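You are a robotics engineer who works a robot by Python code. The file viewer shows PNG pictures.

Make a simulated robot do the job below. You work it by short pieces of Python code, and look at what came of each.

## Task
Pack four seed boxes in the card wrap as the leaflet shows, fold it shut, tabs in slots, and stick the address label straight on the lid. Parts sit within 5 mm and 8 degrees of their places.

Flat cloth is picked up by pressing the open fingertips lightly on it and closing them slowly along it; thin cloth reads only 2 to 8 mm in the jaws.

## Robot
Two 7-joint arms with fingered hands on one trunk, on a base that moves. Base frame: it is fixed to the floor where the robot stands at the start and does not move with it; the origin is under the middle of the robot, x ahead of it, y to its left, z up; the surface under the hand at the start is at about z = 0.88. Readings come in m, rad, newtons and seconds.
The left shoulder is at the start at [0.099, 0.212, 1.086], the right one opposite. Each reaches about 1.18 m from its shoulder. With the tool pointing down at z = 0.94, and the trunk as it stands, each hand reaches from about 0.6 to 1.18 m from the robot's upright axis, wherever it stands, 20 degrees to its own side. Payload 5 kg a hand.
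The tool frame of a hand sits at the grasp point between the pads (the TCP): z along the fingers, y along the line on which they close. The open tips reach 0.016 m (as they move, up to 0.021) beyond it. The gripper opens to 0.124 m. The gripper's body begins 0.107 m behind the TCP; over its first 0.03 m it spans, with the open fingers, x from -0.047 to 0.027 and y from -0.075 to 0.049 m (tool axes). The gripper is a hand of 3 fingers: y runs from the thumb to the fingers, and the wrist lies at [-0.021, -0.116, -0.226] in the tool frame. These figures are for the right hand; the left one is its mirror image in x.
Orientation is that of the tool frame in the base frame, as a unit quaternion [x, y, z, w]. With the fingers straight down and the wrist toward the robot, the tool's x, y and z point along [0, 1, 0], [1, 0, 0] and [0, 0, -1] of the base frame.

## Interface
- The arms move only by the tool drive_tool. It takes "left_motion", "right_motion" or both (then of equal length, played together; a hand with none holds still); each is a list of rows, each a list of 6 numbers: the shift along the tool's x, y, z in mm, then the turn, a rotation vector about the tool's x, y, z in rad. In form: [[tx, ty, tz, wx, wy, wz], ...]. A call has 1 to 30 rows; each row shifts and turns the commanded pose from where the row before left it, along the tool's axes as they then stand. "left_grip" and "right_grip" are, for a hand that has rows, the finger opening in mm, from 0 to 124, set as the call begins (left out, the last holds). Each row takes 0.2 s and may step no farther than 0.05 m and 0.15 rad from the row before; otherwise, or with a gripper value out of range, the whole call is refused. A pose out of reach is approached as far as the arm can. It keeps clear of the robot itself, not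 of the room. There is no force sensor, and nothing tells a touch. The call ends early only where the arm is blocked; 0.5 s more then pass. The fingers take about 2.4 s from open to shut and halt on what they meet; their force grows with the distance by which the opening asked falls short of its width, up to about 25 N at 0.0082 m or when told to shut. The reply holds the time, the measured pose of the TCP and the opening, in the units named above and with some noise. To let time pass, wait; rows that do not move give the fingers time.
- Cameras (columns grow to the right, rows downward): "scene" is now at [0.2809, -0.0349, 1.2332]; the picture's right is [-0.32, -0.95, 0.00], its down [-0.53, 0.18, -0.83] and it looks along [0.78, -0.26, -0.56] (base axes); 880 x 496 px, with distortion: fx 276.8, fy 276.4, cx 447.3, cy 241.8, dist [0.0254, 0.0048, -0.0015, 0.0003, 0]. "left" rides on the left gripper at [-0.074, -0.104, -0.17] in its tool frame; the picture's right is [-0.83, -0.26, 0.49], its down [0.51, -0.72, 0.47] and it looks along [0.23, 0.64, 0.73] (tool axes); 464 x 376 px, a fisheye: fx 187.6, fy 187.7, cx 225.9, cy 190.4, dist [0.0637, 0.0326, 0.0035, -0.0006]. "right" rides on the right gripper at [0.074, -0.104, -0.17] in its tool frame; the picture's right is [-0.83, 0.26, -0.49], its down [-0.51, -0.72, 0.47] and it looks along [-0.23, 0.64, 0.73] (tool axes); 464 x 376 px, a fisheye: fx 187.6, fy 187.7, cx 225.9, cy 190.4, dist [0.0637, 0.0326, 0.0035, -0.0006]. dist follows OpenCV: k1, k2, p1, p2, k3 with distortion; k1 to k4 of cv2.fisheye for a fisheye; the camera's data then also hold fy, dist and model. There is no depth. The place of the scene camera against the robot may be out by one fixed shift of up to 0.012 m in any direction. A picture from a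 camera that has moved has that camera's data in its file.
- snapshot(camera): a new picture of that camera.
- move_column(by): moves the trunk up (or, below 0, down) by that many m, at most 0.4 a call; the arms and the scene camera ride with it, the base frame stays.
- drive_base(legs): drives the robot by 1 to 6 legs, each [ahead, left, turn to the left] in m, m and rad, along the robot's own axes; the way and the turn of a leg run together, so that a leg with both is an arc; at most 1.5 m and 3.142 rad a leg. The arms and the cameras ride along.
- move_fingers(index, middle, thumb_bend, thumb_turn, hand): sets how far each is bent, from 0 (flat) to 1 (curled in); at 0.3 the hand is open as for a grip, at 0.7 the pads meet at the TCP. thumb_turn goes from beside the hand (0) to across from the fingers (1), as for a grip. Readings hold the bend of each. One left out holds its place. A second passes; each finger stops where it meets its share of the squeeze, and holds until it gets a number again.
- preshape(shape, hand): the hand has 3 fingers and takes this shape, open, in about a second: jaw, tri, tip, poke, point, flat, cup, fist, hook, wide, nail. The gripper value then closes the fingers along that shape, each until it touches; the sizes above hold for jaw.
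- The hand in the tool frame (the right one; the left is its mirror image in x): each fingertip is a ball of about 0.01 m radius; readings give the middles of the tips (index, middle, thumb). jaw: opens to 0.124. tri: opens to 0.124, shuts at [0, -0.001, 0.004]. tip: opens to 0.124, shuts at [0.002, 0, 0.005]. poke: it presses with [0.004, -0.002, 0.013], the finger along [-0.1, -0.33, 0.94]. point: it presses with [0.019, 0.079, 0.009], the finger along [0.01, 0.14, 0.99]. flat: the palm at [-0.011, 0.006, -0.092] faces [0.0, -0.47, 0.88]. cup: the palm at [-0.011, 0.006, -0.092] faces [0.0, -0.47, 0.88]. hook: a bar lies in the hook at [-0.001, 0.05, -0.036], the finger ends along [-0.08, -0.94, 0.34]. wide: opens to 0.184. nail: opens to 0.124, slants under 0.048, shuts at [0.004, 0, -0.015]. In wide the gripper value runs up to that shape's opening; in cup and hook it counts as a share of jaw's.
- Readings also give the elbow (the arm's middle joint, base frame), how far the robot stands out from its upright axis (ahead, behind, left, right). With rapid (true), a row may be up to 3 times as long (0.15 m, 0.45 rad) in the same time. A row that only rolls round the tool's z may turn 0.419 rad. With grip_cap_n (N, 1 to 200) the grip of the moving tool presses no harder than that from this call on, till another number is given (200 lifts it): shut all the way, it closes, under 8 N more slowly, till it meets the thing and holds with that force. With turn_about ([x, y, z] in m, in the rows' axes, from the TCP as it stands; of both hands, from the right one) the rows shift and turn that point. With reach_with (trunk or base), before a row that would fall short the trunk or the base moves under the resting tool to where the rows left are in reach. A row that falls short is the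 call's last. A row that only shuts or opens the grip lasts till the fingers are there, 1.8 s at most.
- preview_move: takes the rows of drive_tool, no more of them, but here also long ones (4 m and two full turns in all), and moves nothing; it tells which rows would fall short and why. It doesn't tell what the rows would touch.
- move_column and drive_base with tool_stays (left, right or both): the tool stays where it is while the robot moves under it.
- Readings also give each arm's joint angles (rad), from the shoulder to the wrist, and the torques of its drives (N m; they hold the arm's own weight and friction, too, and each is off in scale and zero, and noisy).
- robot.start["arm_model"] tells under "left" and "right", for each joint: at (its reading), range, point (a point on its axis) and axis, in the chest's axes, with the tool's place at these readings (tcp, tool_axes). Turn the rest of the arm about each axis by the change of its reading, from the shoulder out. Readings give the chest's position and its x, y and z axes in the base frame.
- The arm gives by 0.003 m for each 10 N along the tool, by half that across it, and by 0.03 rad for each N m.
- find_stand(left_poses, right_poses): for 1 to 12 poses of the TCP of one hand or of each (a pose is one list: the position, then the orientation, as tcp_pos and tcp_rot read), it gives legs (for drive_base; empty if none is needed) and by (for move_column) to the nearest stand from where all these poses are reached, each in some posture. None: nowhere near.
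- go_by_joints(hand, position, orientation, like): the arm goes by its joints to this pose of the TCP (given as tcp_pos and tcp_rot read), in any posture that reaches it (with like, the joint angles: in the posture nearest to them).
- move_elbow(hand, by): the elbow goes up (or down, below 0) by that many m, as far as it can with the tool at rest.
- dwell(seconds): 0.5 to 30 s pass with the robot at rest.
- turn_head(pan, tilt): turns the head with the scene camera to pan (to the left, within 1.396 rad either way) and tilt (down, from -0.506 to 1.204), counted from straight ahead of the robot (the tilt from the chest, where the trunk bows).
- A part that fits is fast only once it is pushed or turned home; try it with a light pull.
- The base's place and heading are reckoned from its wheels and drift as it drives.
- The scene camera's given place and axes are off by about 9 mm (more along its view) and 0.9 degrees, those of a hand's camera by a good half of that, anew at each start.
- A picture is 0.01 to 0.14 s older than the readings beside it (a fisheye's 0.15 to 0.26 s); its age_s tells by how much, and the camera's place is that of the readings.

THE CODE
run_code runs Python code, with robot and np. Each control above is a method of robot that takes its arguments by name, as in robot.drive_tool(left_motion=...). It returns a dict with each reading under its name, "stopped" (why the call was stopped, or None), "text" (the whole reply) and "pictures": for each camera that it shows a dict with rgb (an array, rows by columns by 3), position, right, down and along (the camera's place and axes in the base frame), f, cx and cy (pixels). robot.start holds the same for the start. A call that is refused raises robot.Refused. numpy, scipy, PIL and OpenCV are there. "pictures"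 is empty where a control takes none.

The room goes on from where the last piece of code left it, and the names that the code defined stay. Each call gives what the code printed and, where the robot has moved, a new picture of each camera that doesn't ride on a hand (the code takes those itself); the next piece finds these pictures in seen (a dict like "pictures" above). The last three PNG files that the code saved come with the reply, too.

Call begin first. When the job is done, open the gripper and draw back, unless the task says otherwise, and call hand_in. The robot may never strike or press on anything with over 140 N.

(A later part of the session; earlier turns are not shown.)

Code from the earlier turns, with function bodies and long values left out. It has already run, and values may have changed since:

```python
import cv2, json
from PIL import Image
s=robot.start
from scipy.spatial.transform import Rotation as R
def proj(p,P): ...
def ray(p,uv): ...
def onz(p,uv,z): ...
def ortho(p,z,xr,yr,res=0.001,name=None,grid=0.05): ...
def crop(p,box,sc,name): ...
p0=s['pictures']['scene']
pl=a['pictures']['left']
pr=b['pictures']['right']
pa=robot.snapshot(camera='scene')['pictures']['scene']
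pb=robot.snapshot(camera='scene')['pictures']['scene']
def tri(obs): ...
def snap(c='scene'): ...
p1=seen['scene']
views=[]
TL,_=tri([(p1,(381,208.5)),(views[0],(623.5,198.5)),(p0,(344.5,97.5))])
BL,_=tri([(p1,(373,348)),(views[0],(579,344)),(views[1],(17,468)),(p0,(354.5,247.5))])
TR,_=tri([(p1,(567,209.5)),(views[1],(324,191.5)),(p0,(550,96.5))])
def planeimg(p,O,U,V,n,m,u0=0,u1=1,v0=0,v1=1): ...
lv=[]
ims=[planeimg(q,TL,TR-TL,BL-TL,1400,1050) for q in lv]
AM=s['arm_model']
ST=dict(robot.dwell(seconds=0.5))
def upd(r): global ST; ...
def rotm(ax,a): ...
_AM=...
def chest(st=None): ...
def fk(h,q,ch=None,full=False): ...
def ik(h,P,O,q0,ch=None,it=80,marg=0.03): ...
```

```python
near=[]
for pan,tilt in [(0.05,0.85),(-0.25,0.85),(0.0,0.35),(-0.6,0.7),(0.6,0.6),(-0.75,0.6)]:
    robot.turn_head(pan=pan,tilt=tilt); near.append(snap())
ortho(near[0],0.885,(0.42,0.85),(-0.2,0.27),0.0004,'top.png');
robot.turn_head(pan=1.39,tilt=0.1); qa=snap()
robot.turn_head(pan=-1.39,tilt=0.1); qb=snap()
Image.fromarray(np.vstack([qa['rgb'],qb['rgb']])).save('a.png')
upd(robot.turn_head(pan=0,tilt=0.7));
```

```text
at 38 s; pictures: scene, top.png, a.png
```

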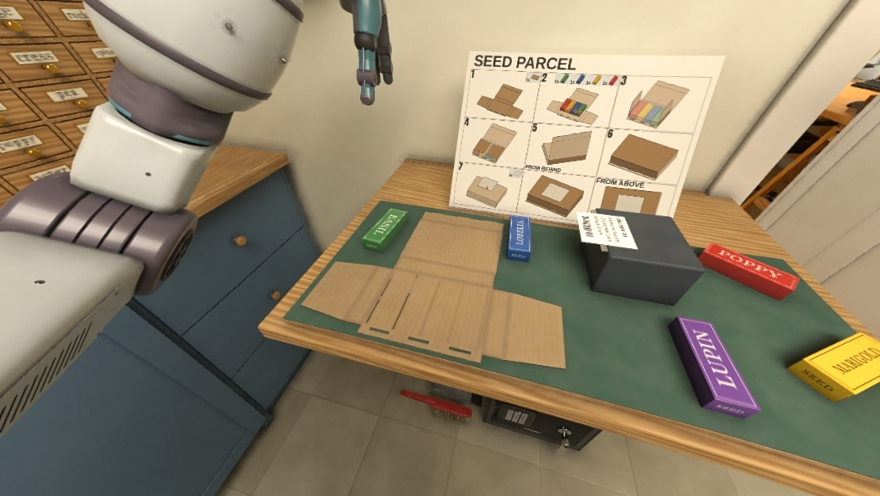

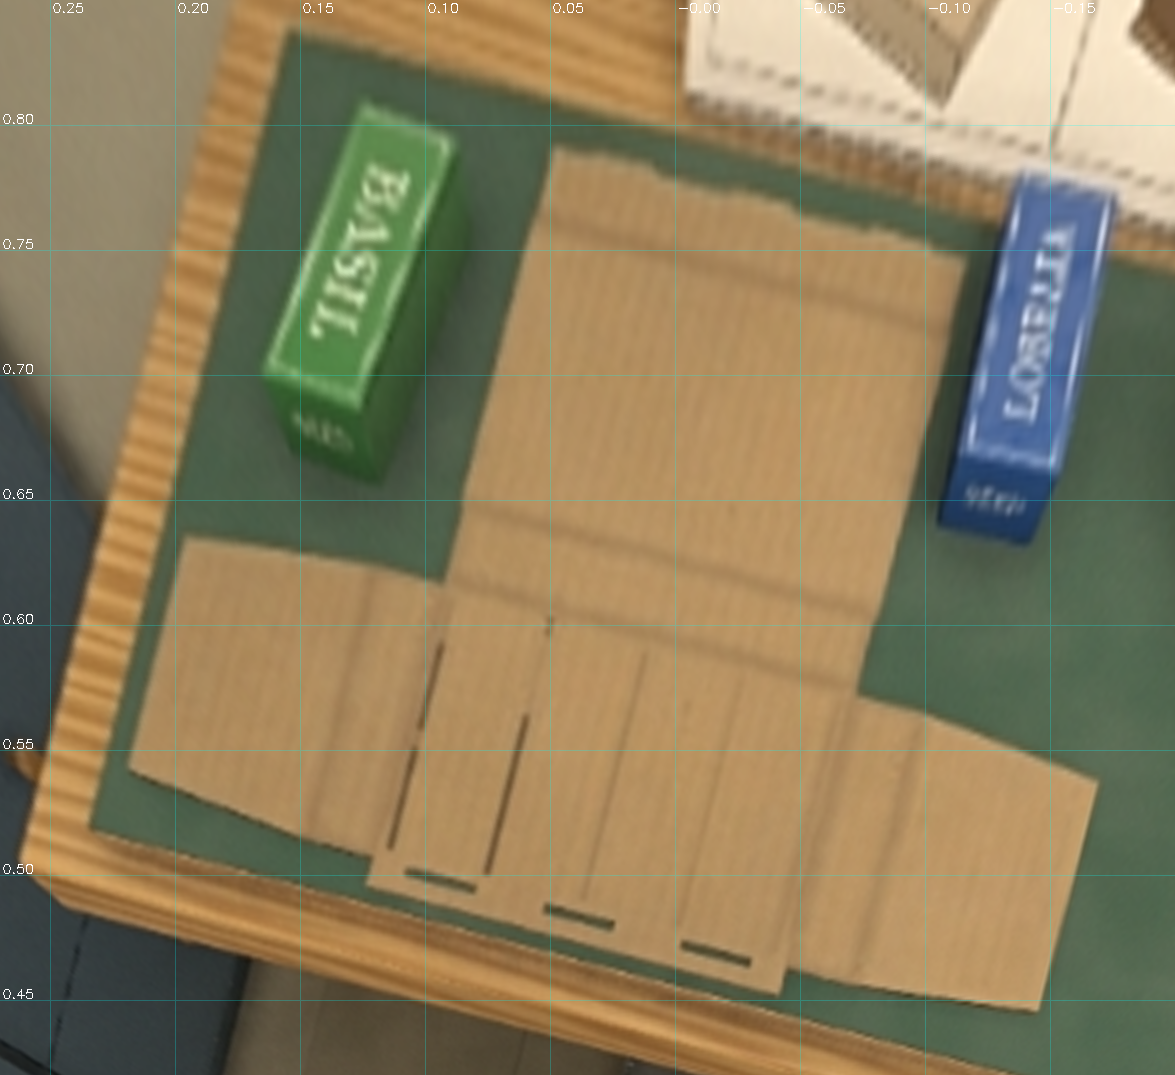

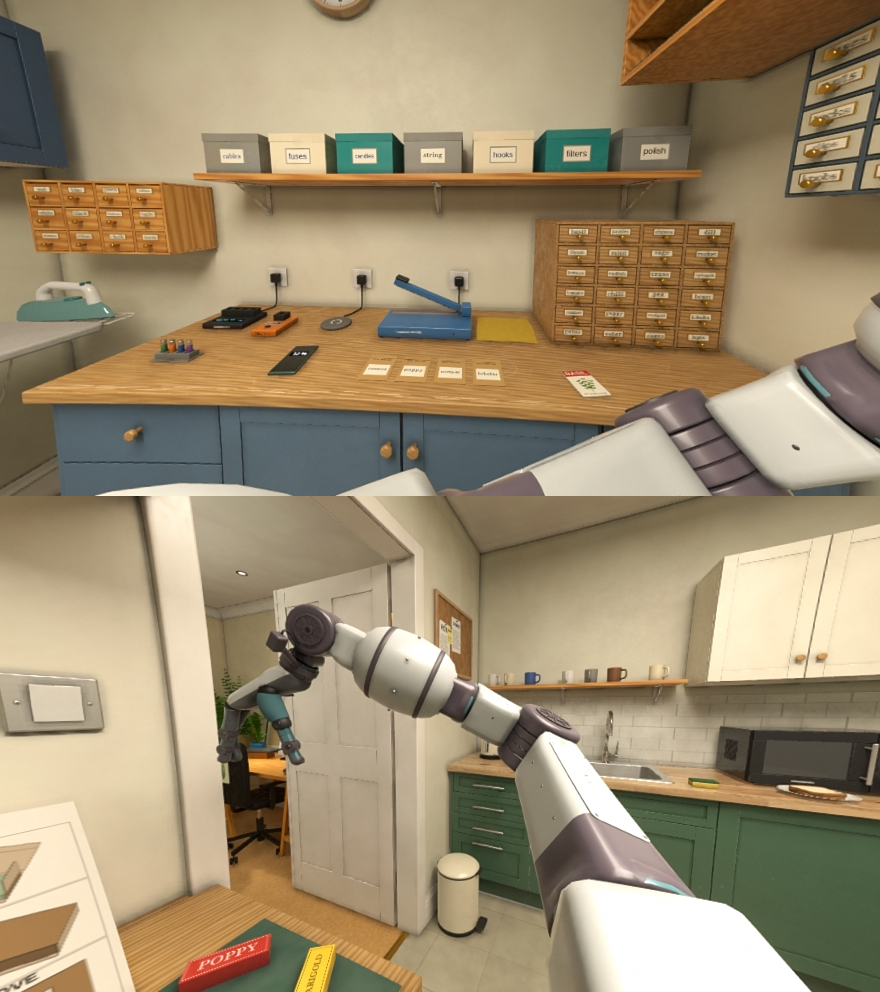

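```python
r=upd(robot.drive_base(legs=[[-0.16,0.08,0],[0,0,-0.253]])); print(r['text'])
r=upd(robot.move_column(by=0.15)); print(r['text'])
```

```text
time: 40.6
left_tcp_pos: [0.6689, -0.0146, 1.1105]
left_tcp_rot: [0.79, 0.612, 0.0, 0.001]
left_gripper_width: 0.1236
left_shape: jaw
left_bend: [0.3, 0.3, 0.3, 0.97]
left_fingertips: [[-0.0093, 0.0708, 0.0039], [0.0161, 0.071, 0.0046], [0.0, -0.0721, 0.0017]]
left_joint angles: [1.953, 0.4, -0.611, 1.696, 0.735, -2.011, 0.684]
left_joint torques: [42.85, 2.51, 10.19, 5.46, -1.15, 1.36, -0.02]
left_elbow: [0.4592, 0.3113, 1.0042]
right_tcp_pos: [0.3076, -0.6365, 1.1988]
right_tcp_rot: [0.79, 0.613, 0.0, 0.0]
right_gripper_width: 0.1238
right_shape: jaw
right_bend: [0.3, 0.3, 0.3, 0.97]
right_fingertips: [[0.0095, 0.0711, 0.0037], [-0.0162, 0.0719, 0.0048], [0.0003, -0.0724, 0.002]]
right_joint angles: [0.696, 1.836, 0.426, 1.705, 1.77, -1.375, 0.244]
right_joint torques: [18.93, 36.94, 22.03, -5.24, 0.19, 1.43, -0.15]
right_elbow: [-0.2042, -0.6024, 1.2298]
trunk travel left (down, up): [-0.275, 0.288]
robot x, y, heading: [-0.1614, 0.0776, -0.257]
stands out: [0.92, 0.297, 0.47, 0.751]
chest position: [-0.079, 0.0561, 1.0979]
chest axes: [[0.7823, -0.1999, -0.59], [0.2479, 0.9688, 0.0005], [0.5714, -0.1466, 0.8074]]
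head pan, tilt: [0.0, 0.7]
time: 43.0
left_tcp_pos: [0.6692, -0.0143, 1.2572]
left_tcp_rot: [0.79, 0.613, -0.001, -0.002]
left_gripper_width: 0.1236
left_shape: jaw
left_bend: [0.3, 0.3, 0.3, 0.97]
left_fingertips: [[-0.0093, 0.0708, 0.0039], [0.0161, 0.071, 0.0046], [0.0, -0.0721, 0.0017]]
left_joint angles: [1.805, 0.335, -0.553, 1.614, 0.651, -2.011, 0.6]
left_joint torques: [44.01, 1.76, 9.19, 6.91, -0.91, 1.36, -0.1]
left_elbow: [0.436, 0.2921, 1.1443]
right_tcp_pos: [0.3081, -0.6383, 1.3468]
right_tcp_rot: [0.789, 0.614, -0.002, -0.003]
right_gripper_width: 0.1238
right_shape: jaw
right_bend: [0.3, 0.3, 0.3, 0.97]
right_fingertips: [[0.0095, 0.0711, 0.0037], [-0.0162, 0.0719, 0.0048], [0.0003, -0.0724, 0.002]]
right_joint angles: [0.489, 1.923, 0.405, 1.644, 1.843, -1.295, 0.215]
right_joint torques: [19.91, 36.71, 21.74, -6.37, 0.25, 1.52, -0.07]
right_elbow: [-0.2162, -0.5832, 1.4081]
trunk travel left (down, up): [-0.425, 0.138]
robot x, y, heading: [-0.1613, 0.0776, -0.255]
stands out: [0.921, 0.262, 0.442, 0.738]
chest position: [-0.1044, 0.0637, 1.2385]
chest axes: [[0.8553, -0.2187, -0.4697], [0.2478, 0.9688, 0.0001], [0.455, -0.1165, 0.8828]]
head pan, tilt: [0.0, 0.7]
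at 43 s; pictures: scene
```

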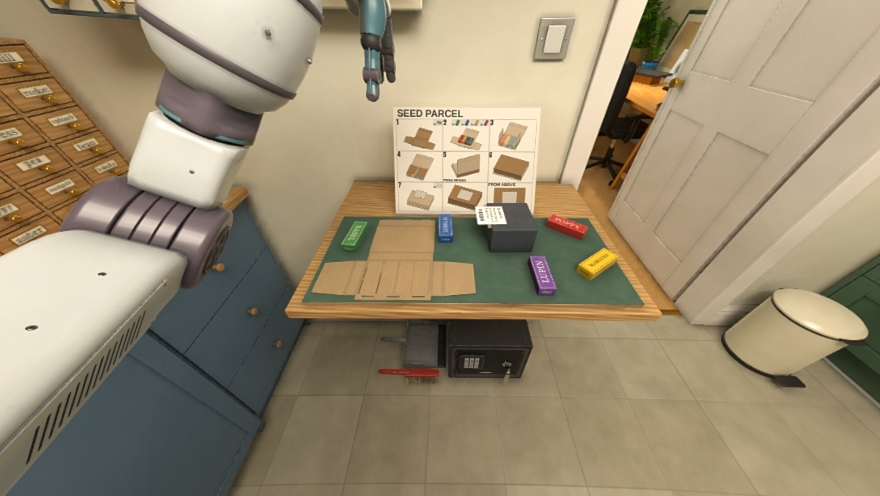

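```python
TH=-0.253
RW=R.from_euler('z',TH).as_matrix()   # W -> base
def toW(v): return np.asarray(v,float)@RW
def toB(v): return np.asarray(v,float)@RW.T
def picW(p):
    q=dict(p)
    for k in ('position','right','down','along'): q[k]=toW(p[k])
    return q
def meas(h,st=None):
    st=st or ST
    return toW(st[h+'_tcp_pos']), RW.T@R.from_quat(st[h+'_tcp_rot']).as_matrix()
def chestW(st=None):
    cp,cR=chest(st); return toW(cp),RW.T@cR
O0=np.array([[0,1,0],[1,0,0],[0,0,-1.]]).T
def ori(yaw=0,pitch=0,roll=0):
    # yaw about world z (deg); pitch>0: fingers point forward (along tool y); roll>0: fingers lean toward tool +x
    return R.from_euler('z',yaw,degrees=True).as_matrix()@O0@R.from_euler('x',-pitch,degrees=True).as_matrix()@R.from_euler('y',roll,degrees=True).as_matrix()
CMD={}
def sync(h=None):
    for k in ([h] if h else ['left','right']): CMD[k]=meas(k)
sync()
def interp(a,b,step=0.03,rstep=0.1,n=None):
    (P0,Oa),(P1,Ob)=a,b
    rv=R.from_matrix(Oa.T@Ob).as_rotvec(); P1=np.asarray(P1,float)
    if n is None: n=max(1,int(np.ceil(np.linalg.norm(P1-P0)/step-1e-6)),int(np.ceil(np.linalg.norm(rv)/rstep-1e-6)))
    return [(P0+(P1-P0)*k/n,Oa@R.from_rotvec(rv*k/n).as_matrix()) for k in range(1,n+1)]
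def torows(start,poses):
    rows=[];P,O=start
    for P1,O1 in poses:
        rows.append([float(x) for x in np.r_[O.T@(np.asarray(P1)-P)*1000,R.from_matrix(O.T@O1).as_rotvec()]]); P,O=np.asarray(P1,float),O1
    return rows
def err(h):
    P,O=meas(h); return np.round((P-CMD[h][0])*1000,1),np.round(np.degrees(R.from_matrix(O@CMD[h][1].T).as_rotvec()),2)
def play(paths,grips={},**kw):
    n=max(len(v) for v in paths.values())
    paths={h:list(v)+[v[-1]]*(n-len(v)) for h,v in paths.items()}
    for i in range(0,n,30):
        a=dict(kw)
        for h,v in paths.items():
            a[h+'_motion']=torows(CMD[h],v[i:i+30])
            if i==0 and grips.get(h) is not None: a[h+'_grip']=grips[h]
        r=upd(robot.drive_tool(**a))
        if r['stopped']:
            print('STOPPED:',r['stopped']); 
            for h in paths: sync(h)
            return False
        for h,v in paths.items(): CMD[h]=(np.asarray(v[i:i+30][-1][0],float),v[i:i+30][-1][1])
    return True
def mv(h,P=None,O=None,step=0.03,rstep=0.1,grip=None,**kw):
    P=CMD[h][0] if P is None else np.asarray(P,float); O=CMD[h][1] if O is None else O
    return play({h:interp(CMD[h],(P,O),step,rstep)},{h:grip},**kw)
def via(h,poses,step=0.03,rstep=0.1,start=None):
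    out=[];c=start or CMD[h]
    for P,O in poses:
        t=(np.asarray(P,float),O); out+=interp(c,t,step,rstep); c=t
    return out
def prev(h,poses):
    r=robot.preview_move(**{h+'_motion':torows(CMD[h],[(np.asarray(P,float),O) for P,O in poses])}); return r['text']
def show(h):
    P,O=meas(h); print(h,'P',np.round(P,4),'err',*err(h),'w',ST[h+'_gripper_width'],'q',ST[h+'_joint angles'],'elb',np.round(toW(ST[h+'_elbow']),3))
def rawsnap(c='scene'):
    p=picW(robot.snapshot(camera=c)['pictures'][c]); p['cam']=c; p['st']=dict(ST); return p
print(chestW(), meas('left')[0], meas('right')[0])
print(prev('left',[((0.62,0.16,1.05),ori())]))
print(prev('left',[((0.51,0.16,0.95),ori())]))
print(prev('right',[((0.51,0.16,0.95),ori())]))
print(prev('right',[((0.55,-0.1,1.05),ori())]))
```

```text
(array([-0.11702124,  0.03553984,  1.2385    ]), array([[ 8.82814957e-01, -2.58842214e-03,  4.69676528e-01],
       [ 2.35191120e-03,  9.99985790e-01,  1.09953675e-03],
       [-4.69700000e-01,  1.00000000e-04,  8.82800000e-01]])) [0.65147601 0.1536624  1.2572    ] [ 0.4580645  -0.54085988  1.3468    ]
every row is in reach
left fingertips at the last pose, as now bent (base frame): [[0.707, -0.027, 1.049], [0.713, -0.002, 1.048], [0.571, 0.018, 1.05]]
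every row is in reach
left fingertips at the last pose, as now bent (base frame): [[0.601, 0.001, 0.948], [0.607, 0.025, 0.947], [0.465, 0.045, 0.95]]
right hand would fall short: row 1 (row 1: joint 2 at its end (1 is at the shoulder); short by 0.126 m and 0.0 rad; another posture of the arm reaches the last pose; with reach_with the robot looks for a place from which the rows are in reach)
right fingertips at the last pose, as now bent (base frame): [[0.609, 0.018, 0.948], [0.604, -0.007, 0.947], [0.468, 0.045, 0.949]]
every row is in reach
right fingertips at the last pose, as now bent (base frame): [[0.581, -0.244, 1.049], [0.576, -0.268, 1.048], [0.44, -0.216, 1.05]]
at 43 s; pictures: scene
```

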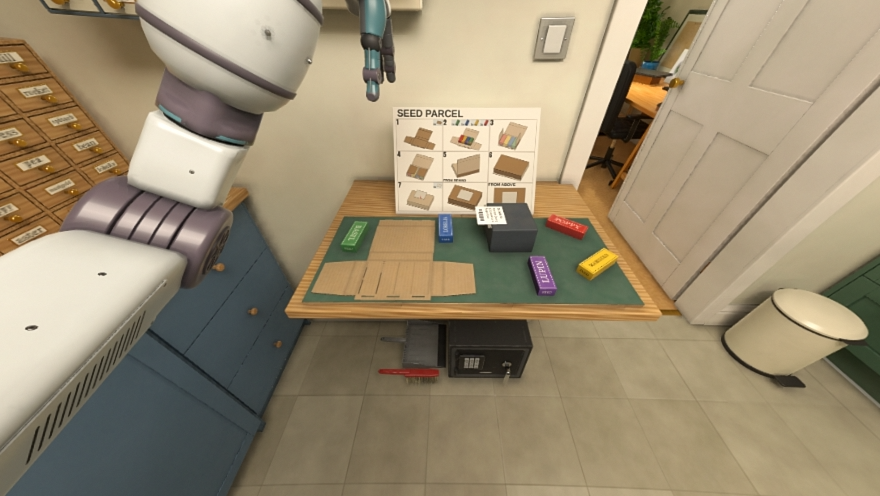

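```python
def chest_at(u,v,c,head=0):
    pit=np.radians(36.16-c/0.15*8.14); x=0.083-0.0245*c/0.15; z=1.098+0.1405*c/0.15
    Rz=R.from_euler('z',head,degrees=True).as_matrix()
    return np.array([u,v,0])+Rz@np.array([x,0,z]), Rz@R.from_euler('y',pit).as_matrix()
rng=np.random.default_rng(0)
def margin(h,q):
    m=_AM[h]['rng']; return float(np.min(np.minimum(q-m[:,0],m[:,1]-q)))
def sols(h,P,O,ch,n=25):
    out=[];m=_AM[h]['rng']
    for k in range(n):
        q0=rng.uniform(m[:,0]*0.8,m[:,1]*0.8); q0[3]=rng.uniform(1,2.2)
        q,e=ik(h,np.asarray(P,float),O,q0,ch,it=60)
        if e<5e-4:
            pts=fk(h,q,ch,True)[2]; out.append((margin(h,q),q,pts[3]))
    return sorted(out,key=lambda t:-t[0])
import time
t=time.time()
for c in (0.0,0.15,0.28):
  for u in (-0.175,-0.3):
    for h,v in (('left',0.04),('right',0.04),('right',0.16)):
        ss=sols(h,(0.51,0.16,0.9),ori(),chest_at(u,v,c))
        ss=[x for x in ss if x[2][2]>0.95]
        print(c,u,h,v,len(ss),[(round(m,2),np.round(q,1).tolist(),np.round(e,2).tolist()) for m,q,e in ss[:2]])
print(time.time()-t)
```

```text
0.0 -0.175 left 0.04 8 [(0.3, [-0.7, 2.3, 1.3, 2.2, 1.1, -1.3, 1.4], [0.25, 0.6, 1.17]), (0.29, [-0.6, 2.3, 1.3, 2.2, 1.1, -1.3, 1.5], [0.24, 0.59, 1.19])]
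0.0 -0.175 right 0.04 5 [(0.4, [2.3, 0.4, -1.6, 2.0, 1.0, -1.6, 1.6], [0.38, -0.3, 1.12]), (0.32, [2.2, 0.3, -1.5, 2.0, -2.2, 1.7, -1.6], [0.39, -0.3, 1.08])]
0.0 -0.175 right 0.16 6 [(0.38, [2.3, 0.6, -1.6, 2.1, -2.1, 1.5, -1.6], [0.33, -0.3, 1.13]), (0.38, [2.4, 0.6, -1.7, 2.1, -2.1, 1.5, -1.6], [0.33, -0.3, 1.16])]
0.0 -0.3 left 0.04 8 [(0.61, [2.2, 0.8, -1.4, 1.9, 1.0, -1.4, 1.1], [0.17, 0.56, 1.08]), (0.6, [2.1, 0.8, -1.4, 1.9, 1.0, -1.4, 1.1], [0.17, 0.56, 1.07])]
0.0 -0.3 right 0.04 3 [(0.45, [2.5, 0.3, -1.9, 1.7, 1.2, -1.2, 1.5], [0.25, -0.27, 1.22]), (0.37, [2.0, 0.3, -1.3, 1.7, 0.8, -1.6, 1.2], [0.26, -0.27, 1.02])]
0.0 -0.3 right 0.16 3 [(0.62, [2.3, 0.5, -1.6, 1.8, -2.1, 1.4, -1.8], [0.22, -0.27, 1.12]), (0.53, [2.4, 0.5, -1.8, 1.8, 1.1, -1.3, 1.4], [0.22, -0.26, 1.18])]
0.15 -0.175 left 0.04 5 [(0.38, [1.9, 0.9, -1.6, 2.1, -2.4, 1.3, -1.7], [0.24, 0.59, 1.18]), (0.23, [-0.9, 2.3, 1.1, 2.1, -2.3, 1.1, -1.6], [0.25, 0.57, 1.28])]
0.15 -0.175 right 0.04 8 [(0.61, [2.2, 0.3, -1.9, 1.9, -2.2, 1.3, -1.3], [0.37, -0.28, 1.28]), (0.5, [2.3, 0.2, -2.1, 1.9, 1.0, -1.2, 1.9], [0.36, -0.26, 1.33])]
0.15 -0.175 right 0.16 5 [(0.46, [2.2, 0.5, -2.0, 2.1, -2.3, 1.2, -1.4], [0.32, -0.27, 1.28]), (0.46, [2.3, 0.5, -2.1, 2.1, -2.3, 1.2, -1.3], [0.33, -0.25, 1.32])]
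0.15 -0.3 left 0.04 14 [(0.66, [1.7, 0.7, -1.2, 1.8, 0.7, -1.3, 1.1], [0.13, 0.54, 1.09]), (0.59, [2.2, 0.7, -2.0, 1.8, -2.2, 1.0, -1.8], [0.16, 0.53, 1.27])]
0.15 -0.3 right 0.04 11 [(0.66, [2.1, 0.3, -1.9, 1.6, -2.2, 1.2, -1.6], [0.25, -0.26, 1.25]), (0.61, [2.0, 0.3, -1.8, 1.6, -2.2, 1.3, -1.7], [0.25, -0.27, 1.21])]
0.15 -0.3 right 0.16 6 [(0.52, [1.9, 0.5, -1.6, 1.7, -2.3, 1.3, -1.8], [0.2, -0.26, 1.16]), (0.48, [1.5, 0.4, -1.1, 1.7, 0.6, -1.5, 1.0], [0.17, -0.23, 1.02])]
0.28 -0.175 left 0.04 12 [(0.53, [1.0, 0.7, -0.9, 2.0, 0.4, -1.4, 1.0], [0.13, 0.53, 1.05]), (0.53, [1.7, 0.8, -1.7, 2.0, 0.6, -1.2, 1.5], [0.22, 0.57, 1.25])]
0.28 -0.175 right 0.04 7 [(0.54, [1.5, 0.3, -1.5, 1.8, 0.5, -1.5, 1.5], [0.3, -0.29, 1.15]), (0.51, [1.4, 0.3, -1.5, 1.8, 0.4, -1.5, 1.4], [0.29, -0.29, 1.13])]
0.28 -0.175 right 0.16 7 [(0.61, [1.8, 0.5, -1.9, 1.9, 0.6, -1.2, 1.7], [0.3, -0.27, 1.28]), (0.55, [1.3, 0.5, -1.3, 1.9, 0.4, -1.5, 1.2], [0.22, -0.27, 1.1])]
0.28 -0.3 left 0.04 12 [(0.82, [1.4, 0.6, -1.2, 1.6, 0.6, -1.2, 1.0], [0.1, 0.51, 1.15]), (0.77, [1.3, 0.6, -1.1, 1.6, 0.5, -1.2, 1.0], [0.09, 0.5, 1.11])]
0.28 -0.3 right 0.04 22 [(0.63, [1.8, 0.2, -1.8, 1.4, 0.8, -1.1, 1.5], [0.22, -0.25, 1.26]), (0.62, [1.4, 0.2, -1.3, 1.4, 0.5, -1.3, 1.2], [0.17, -0.24, 1.12])]
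0.28 -0.3 right 0.16 14 [(0.83, [1.6, 0.5, -1.6, 1.6, 0.6, -1.2, 1.3], [0.17, -0.24, 1.21]), (0.63, [1.2, 0.3, -1.0, 1.6, 0.3, -1.4, 0.9], [0.1, -0.19, 1.05])]
6.282199144363403
at 43 s; pictures: none, as the robot has not moved
```

```python
def gbj(h,P,O,like=None):
    a=dict(hand=h,position=[float(x) for x in toB(P)],orientation=[float(x) for x in R.from_matrix(RW@O).as_quat()])
    if like is not None: a['like']=[float(x) for x in like]
    r=upd(robot.go_by_joints(**a))
    if r['stopped']: print('STOPPED',r['stopped']); sync(h)
    else: CMD[h]=(np.asarray(P,float),O)
    return r
r=upd(robot.drive_base(legs=[[-0.055,0.035,0]])); sync(); print(ST['robot x, y, heading'])
ss=sols('right',(0.48,-0.25,1.15),ori(),chestW(),40)
for x in ss[:8]: print(round(x[0],2),np.round(x[1],2),np.round(x[2],2))
```

```text
[-0.1996, 0.1194, -0.253]
0.5 [ 2.34  1.19 -1.57  2.01  1.29 -1.33  0.86] [ 0.05 -0.57  1.29]
0.5 [-0.41  1.99  1.1   2.01  1.37 -1.16  0.9 ] [ 0.03 -0.56  1.35]
0.5 [ 2.29  1.19 -1.51  2.01 -1.86  1.34 -2.29] [ 0.05 -0.57  1.28]
0.41 [-0.03  2.15  0.58  2.01  1.5  -0.9   0.94] [ 0.01 -0.53  1.46]
0.41 [ 1.73  1.09 -0.82  2.01  1.14 -1.6   0.76] [ 0.09 -0.55  1.17]
0.39 [ 1.7   1.07 -0.78  2.01  1.13 -1.62  0.75] [ 0.09 -0.55  1.16]
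0.38 [ 0.01  2.19  0.53  2.01  1.52 -0.86  0.94] [ 0.01 -0.52  1.47]
0.36 [ 1.66  1.05 -0.72  2.01  1.11 -1.65  0.74] [ 0.1  -0.54  1.15]
at 45 s; pictures: scene
```

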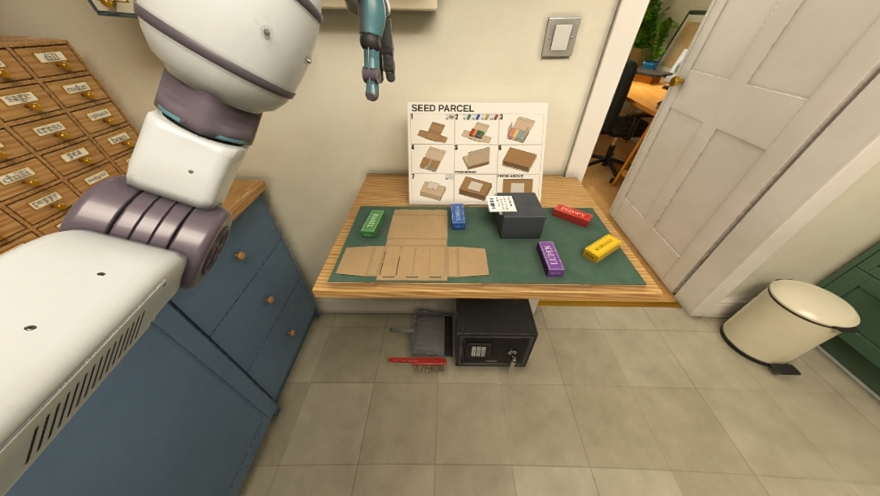

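```python
gbj('right',(0.48,-0.25,1.17),ori(),like=[2.1,1.15,-1.3,2.0,1.2,-1.4,0.8]); show('right')
print(prev('left',[((0.55,0.16,1.05),ori())]))
mv('left',(0.55,0.16,1.05),ori()); show('left')
print(ST['trunk travel left (down, up)'])
pl=rawsnap('left'); pr=rawsnap('right')
Image.fromarray(cv2.resize(np.hstack([pl['rgb'],pr['rgb']]),None,fx=1.7,fy=1.7,interpolation=cv2.INTER_CUBIC)).save('a.png')
```

```text
right P [ 0.48   -0.2508  1.1714] err [-0.  -0.8  1.4] [ 0.07  0.09 -0.05] w 0.1238 q [2.087, 1.159, -1.215, 1.993, 1.264, -1.468, 0.808] elb [ 0.067 -0.566  1.241]
every row is in reach
left fingertips at the last pose, as now bent (base frame): [[0.638, -0.008, 1.046], [0.645, 0.016, 1.045], [0.501, 0.037, 1.048]]
left P [0.5479 0.1601 1.0502] err [-2.1  0.1  0.2] [-0.18  0.14  0.12] w 0.1236 q [1.628, 0.583, -0.909, 1.89, 0.749, -1.716, 0.939] elb [0.231 0.522 1.076]
[-0.424, 0.14]
at 53 s; pictures: scene, a.png
```

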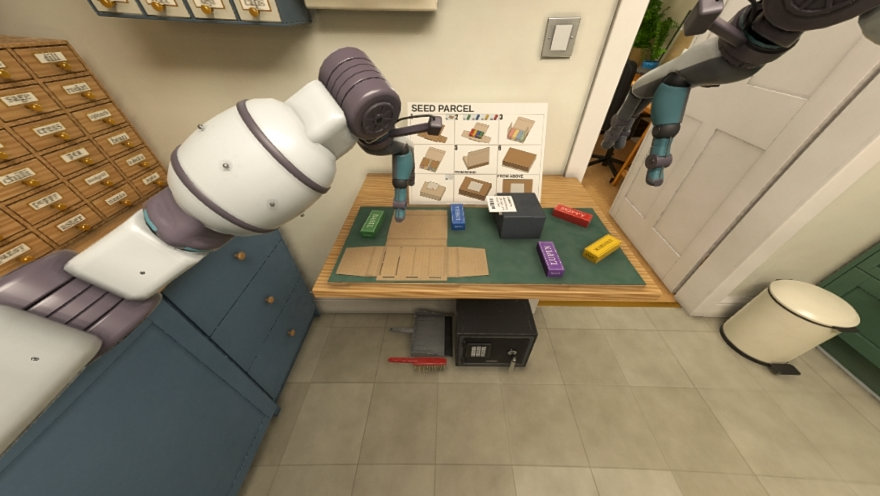

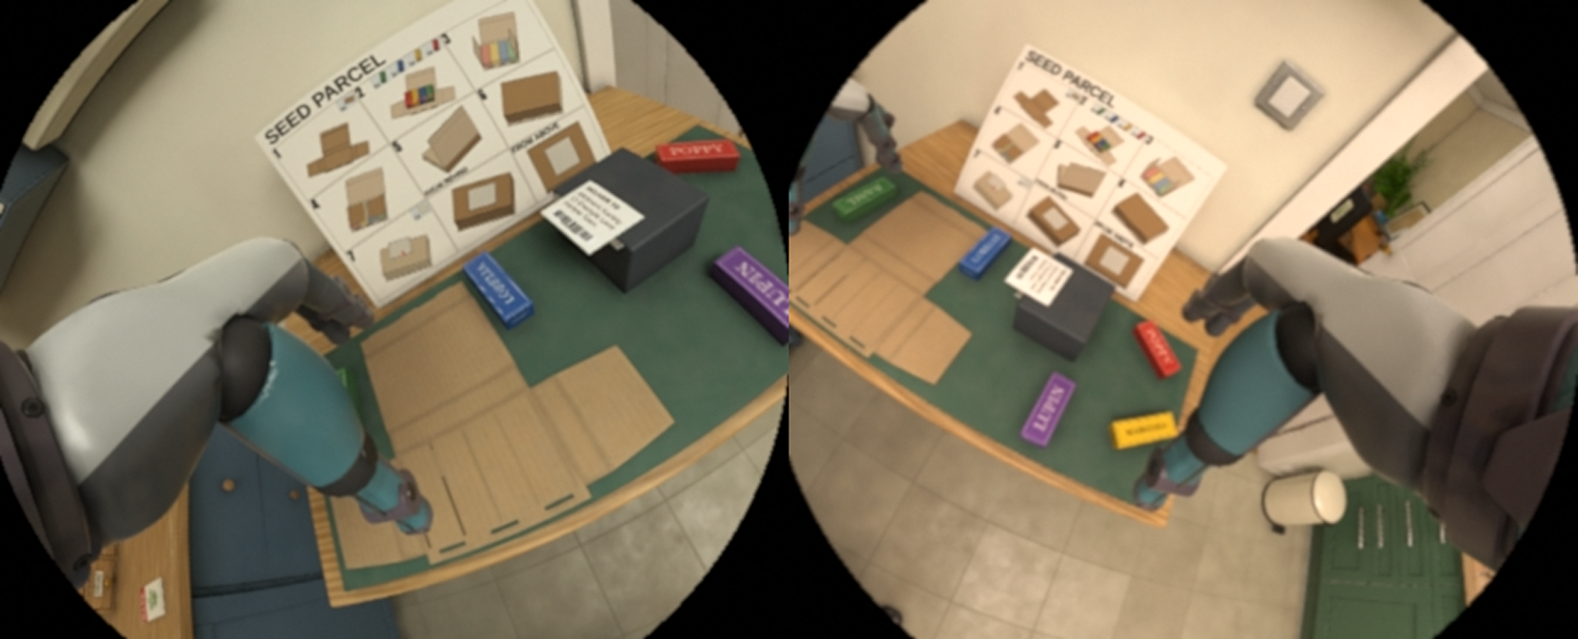

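```python
CAL=[]
def look(h,P,O,step=0.04,rstep=0.12,scene=False):
    t=prev(h,[(P,O)])
    if not t.startswith('every'): print('skip',t[:200]); return None
    mv(h,P,O,step,rstep); upd(robot.dwell(seconds=0.5)); p=rawsnap(h); CAL.append(p)
    if scene: CAL.append(rawsnap('scene'))
    print(h,np.round(meas(h)[0],3),*err(h),np.round(toW(ST[h+'_elbow']),2),ST[h+'_joint angles'])
    return p
def sheet(ps,name,cols=3,sc=1.15):
    ims=[p['rgb'] if isinstance(p,dict) else p for p in ps]
    while len(ims)%cols: ims.append(np.zeros_like(ims[0]))
    im=np.vstack([np.hstack(ims[i:i+cols]) for i in range(0,len(ims),cols)])
    Image.fromarray(cv2.resize(im,None,fx=sc,fy=sc,interpolation=cv2.INTER_CUBIC)).save(name)
upd(robot.dwell(seconds=0.5)); CAL.append(rawsnap('left')); CAL.append(rawsnap('scene'))
for P,O in [((0.56,0.29,1.02),ori()),((0.52,0.2,0.98),ori(-30)),((0.62,0.22,0.99),ori(25)),((0.60,0.32,0.99),ori(-30,15)),((0.58,0.12,1.0),ori(5,-12)),((0.63,0.10,1.03),ori(-25,0,-15)),((0.5,0.22,1.0),ori(0,25)),((0.62,0.36,1.02),ori(0,10,15))]:
    look('left',P,O)
sheet([p for p in CAL if p['cam']=='left'],'a.png')
```

```text
left [0.558 0.291 1.019] [-1.8  0.7 -1. ] [-0.18  0.14  0.12] [0.16 0.61 1.07] [1.527, 0.798, -0.827, 1.887, 0.82, -1.557, 0.792]
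left [0.519 0.201 0.981] [-0.8  0.6  0.8] [-0.14  0.18  0.14] [0.16 0.6  1.05] [1.482, 0.764, -0.869, 1.927, 1.005, -1.363, 0.408]
left [0.619 0.22  0.99 ] [-1.4 -0.  -0.2] [ 0.21 -0.1  -0.2 ] [0.24 0.51 1.06] [1.592, 0.538, -0.932, 1.689, 0.536, -1.775, 1.173]
left [0.599 0.32  0.99 ] [-1.3  0.4 -0.3] [-0.04 -0.26 -0.02] [0.1  0.66 1.07] [1.422, 0.951, -0.82, 1.784, 1.133, -0.932, 0.152]
left [0.579 0.12  1.   ] [-1.   0.5  0.4] [-0.05 -0.37 -0.12] [0.26 0.47 1.08] [1.682, 0.461, -1.002, 1.641, 0.84, -1.742, 0.988]
left [0.629 0.101 1.03 ] [-0.6  1.2 -0.5] [ 0.04 -0.13 -0.1 ] [0.25 0.49 1.07] [1.623, 0.492, -0.852, 1.527, 1.107, -1.323, 0.436]
left [0.5  0.22 1.  ] [-0.1 -0.5 -0.5] [ 0.01  0.04 -0.24] [0.11 0.62 1.01] [1.306, 0.827, -0.876, 2.253, 0.26, -1.426, 1.066]
left [0.618 0.36  1.021] [-2.4  0.4  1.3] [ 0.15  0.16 -0.1 ] [0.16 0.61 1.08] [1.552, 0.812, -0.895, 1.822, 0.543, -1.487, 0.663]
at 71 s; pictures: scene, a.png
```

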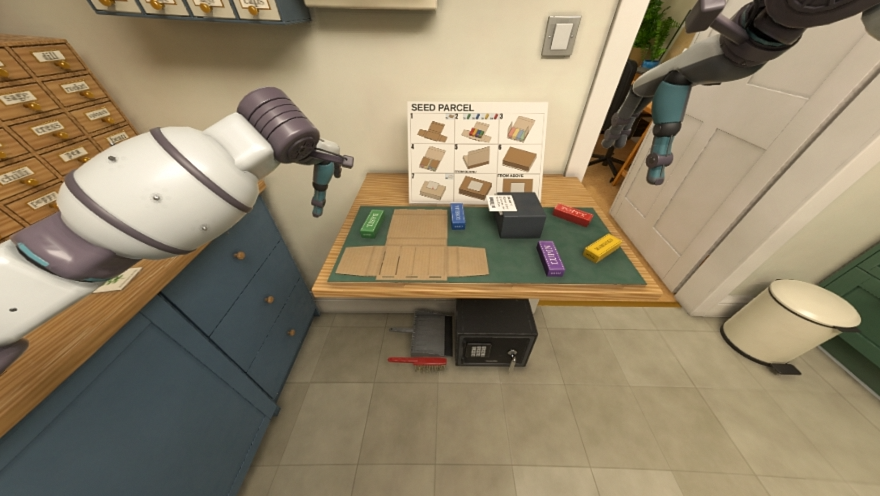

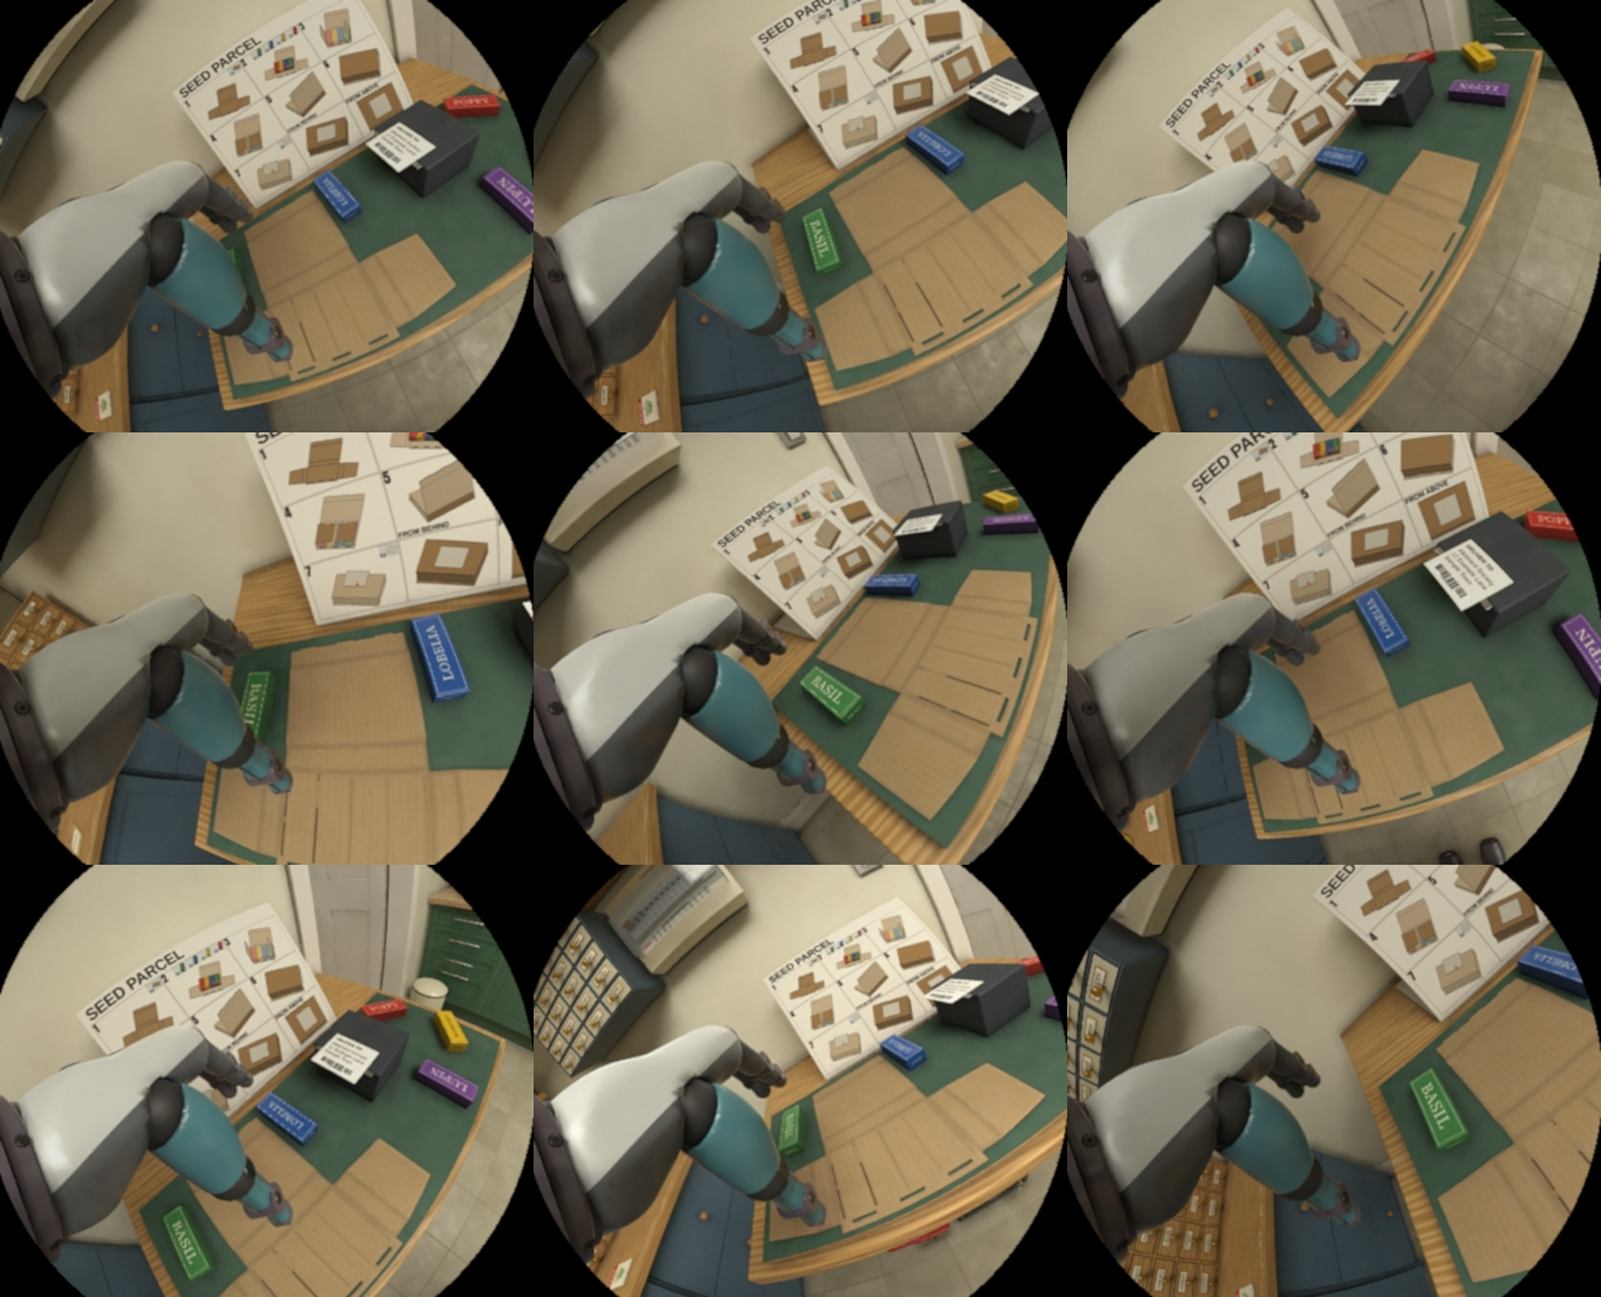

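```python
mv('left',(0.55,0.40,1.08),ori())
r=upd(robot.move_elbow(hand='left',by=0.13)); show('left')
for P,O in [((0.52,-0.30,1.04),ori()),((0.62,-0.42,1.03),ori(0)),((0.60,-0.40,1.0),ori(25,10)),((0.58,-0.2,1.05),ori(-25)),((0.52,-0.05,1.02),ori(0)),((0.52,0.02,0.98),ori(30)),((0.62,0.06,1.0),ori(-15,-10)),((0.60,0.08,1.03),ori(25,0,15)),((0.5,0.0,1.0),ori(0,25))]:
    look('right',P,O)
sheet([p for p in CAL if p['cam']=='right'],'a.png')
```

```text
left P [0.5479 0.4007 1.0805] err [-2.1  0.7  0.5] [ 0.18 -0.14 -0.05] w 0.1237 q [2.089, 1.108, -1.442, 1.859, 1.175, -1.246, 0.798] elb [0.087 0.695 1.236]
right [ 0.52  -0.3    1.041] [ 0.2 -0.3  1.1] [ 0.23  0.11 -0.05] [ 0.05 -0.58  1.2 ] [1.913, 1.213, -1.299, 1.918, 1.143, -1.22, 0.747]
right [ 0.619 -0.419  1.031] [-1.3  0.8  1.4] [ 0.23  0.11 -0.05] [ 0.08 -0.56  1.2 ] [1.895, 1.131, -1.272, 1.497, 1.258, -1.108, 0.391]
right [ 0.599 -0.399  0.999] [-0.5  0.5 -0.6] [-0.19  0.17  0.16] [ 0.04 -0.57  1.18] [1.756, 1.218, -1.222, 1.531, 1.607, -0.824, -0.197]
right [ 0.58  -0.2    1.049] [-0.3  0.5 -1.1] [-0.18 -0.15  0.06] [ 0.17 -0.49  1.2 ] [1.932, 0.897, -1.312, 1.822, 0.901, -1.58, 1.29]
right [ 0.521 -0.049  1.02 ] [1.  0.7 0.1] [-0.25  0.05 -0.05] [ 0.2  -0.46  1.18] [1.878, 0.796, -1.326, 1.984, 0.913, -1.464, 1.15]
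right [0.521 0.02  0.979] [ 0.9  0.2 -0.9] [-0.21  0.09 -0.14] [ 0.21 -0.44  1.17] [1.857, 0.749, -1.365, 1.906, 1.065, -1.164, 0.675]
right [0.619 0.06  1.   ] [-0.8  0.1  0.4] [-0.1   0.06  0.15] [ 0.29 -0.3   1.19] [1.943, 0.422, -1.374, 1.492, 1.0, -1.58, 1.278]
right [0.6   0.08  1.029] [-0.5  0.2 -0.7] [ 0.08  0.06 -0.19] [ 0.26 -0.38  1.15] [1.84, 0.586, -1.218, 1.609, 1.248, -1.127, 0.641]
right [0.5   0.001 0.999] [ 0.4  0.8 -1.2] [ 0.05 -0.19  0.1 ] [ 0.19 -0.45  1.11] [1.716, 0.775, -1.365, 2.218, 0.286, -1.482, 1.391]
at 93 s; pictures: scene, a.png
```

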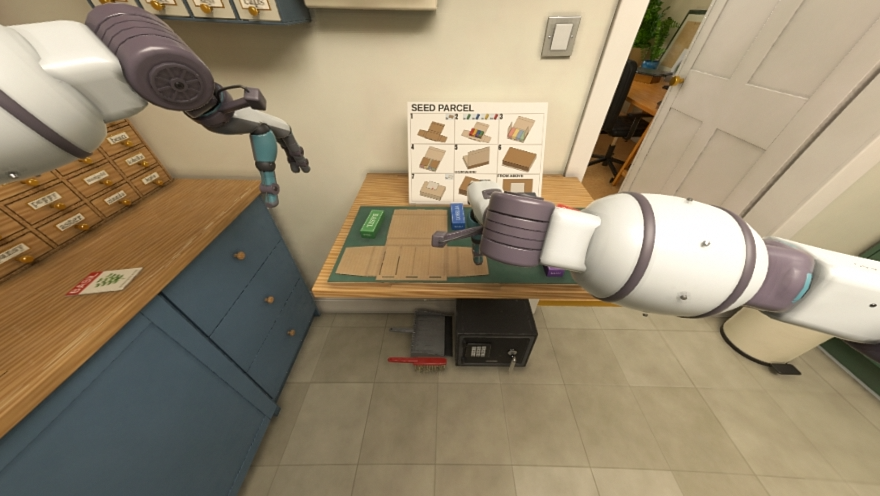

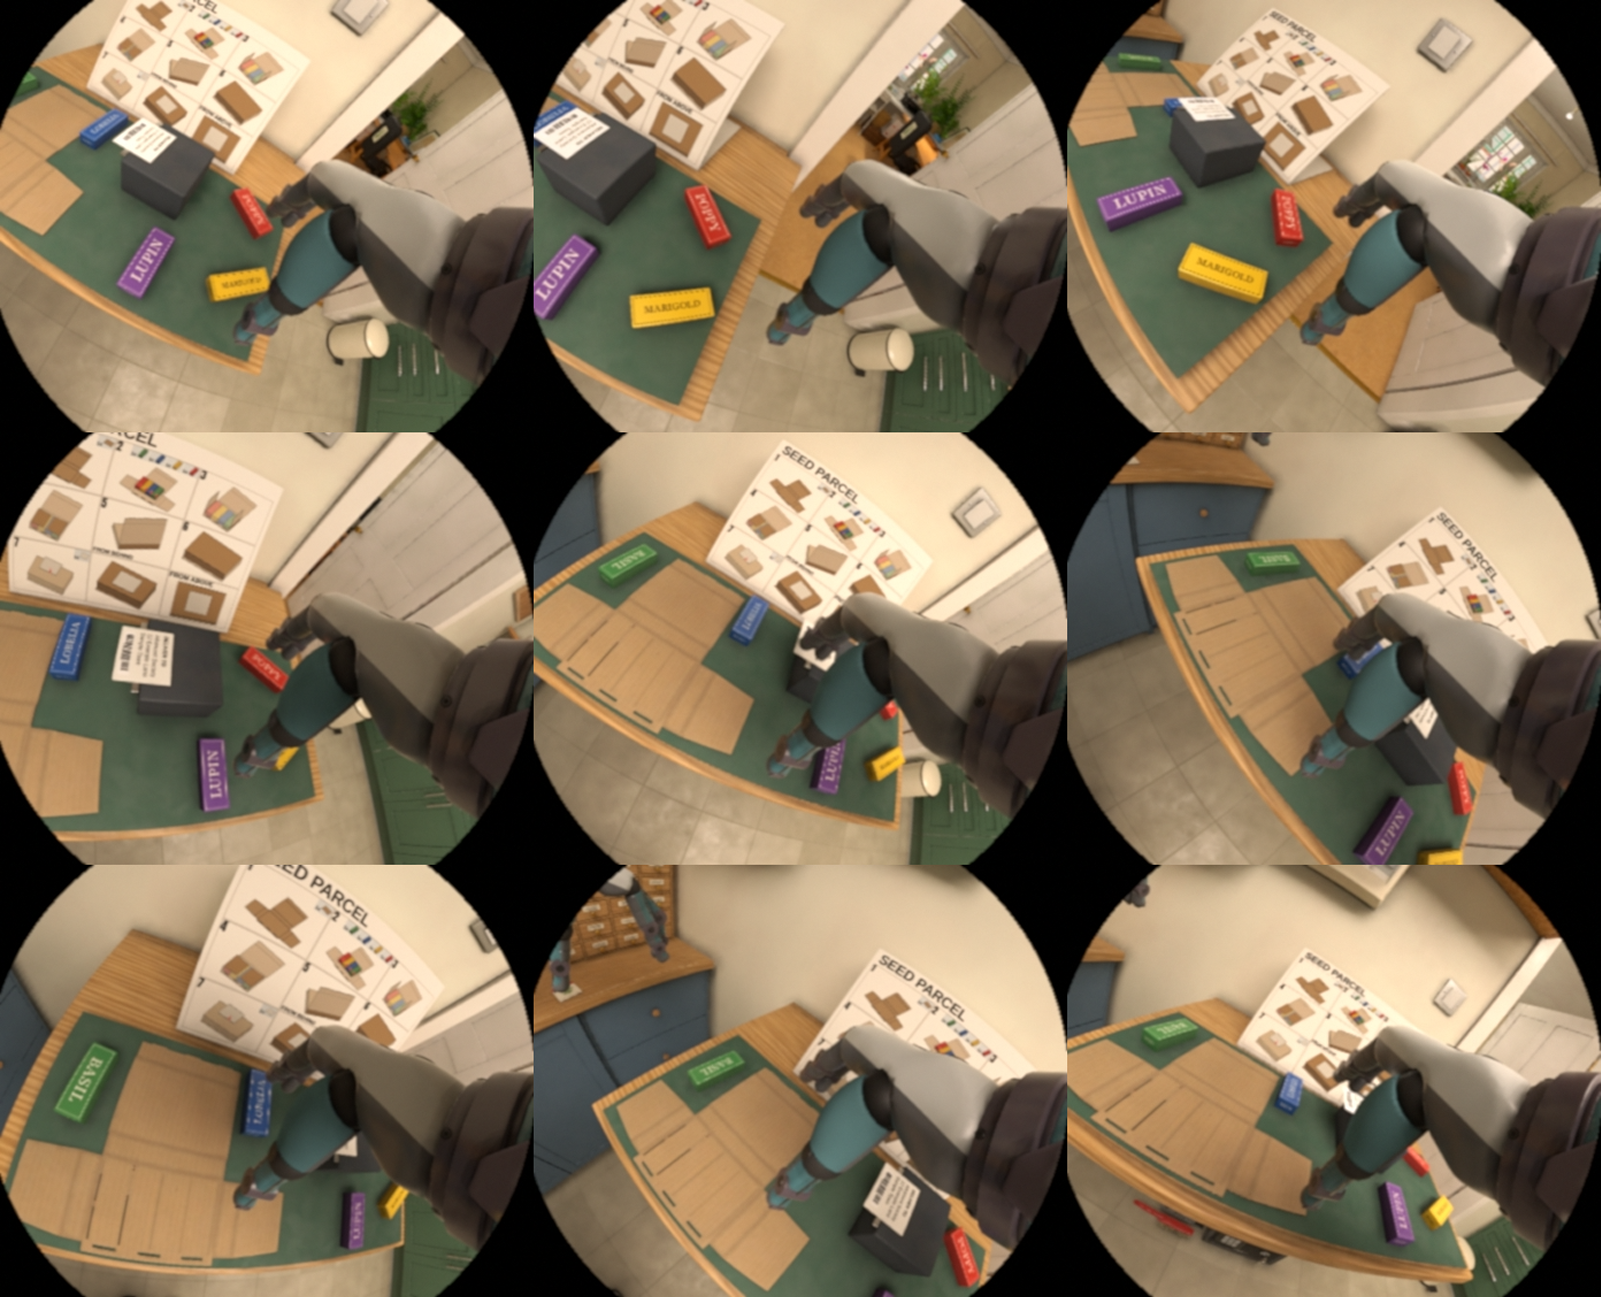

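```python
mv('right',(0.5,-0.25,1.12),ori()); upd(robot.dwell(seconds=0.5))
for pan,tilt in [(0,0.7),(0.5,0.6),(-0.5,0.8),(0,1.1),(0.0,0.2)]:
    upd(robot.turn_head(pan=pan,tilt=tilt)); CAL.append(rawsnap('scene'))
upd(robot.turn_head(pan=0,tilt=0.7))
L=[p for p in CAL if p['cam']=='left']; Rr=[p for p in CAL if p['cam']=='right']
ortho(L[1],0.885,(0.4,0.85),(-0.15,0.42),0.0005,'a.png');
ortho(Rr[0],0.885,(0.4,0.85),(-0.45,0.12),0.0005,'b.png');
ortho(Rr[6],0.885,(0.4,0.85),(-0.15,0.42),0.0005,'c.png');
```

```text
at 105 s; pictures: scene, a.png, b.png, c.png
```

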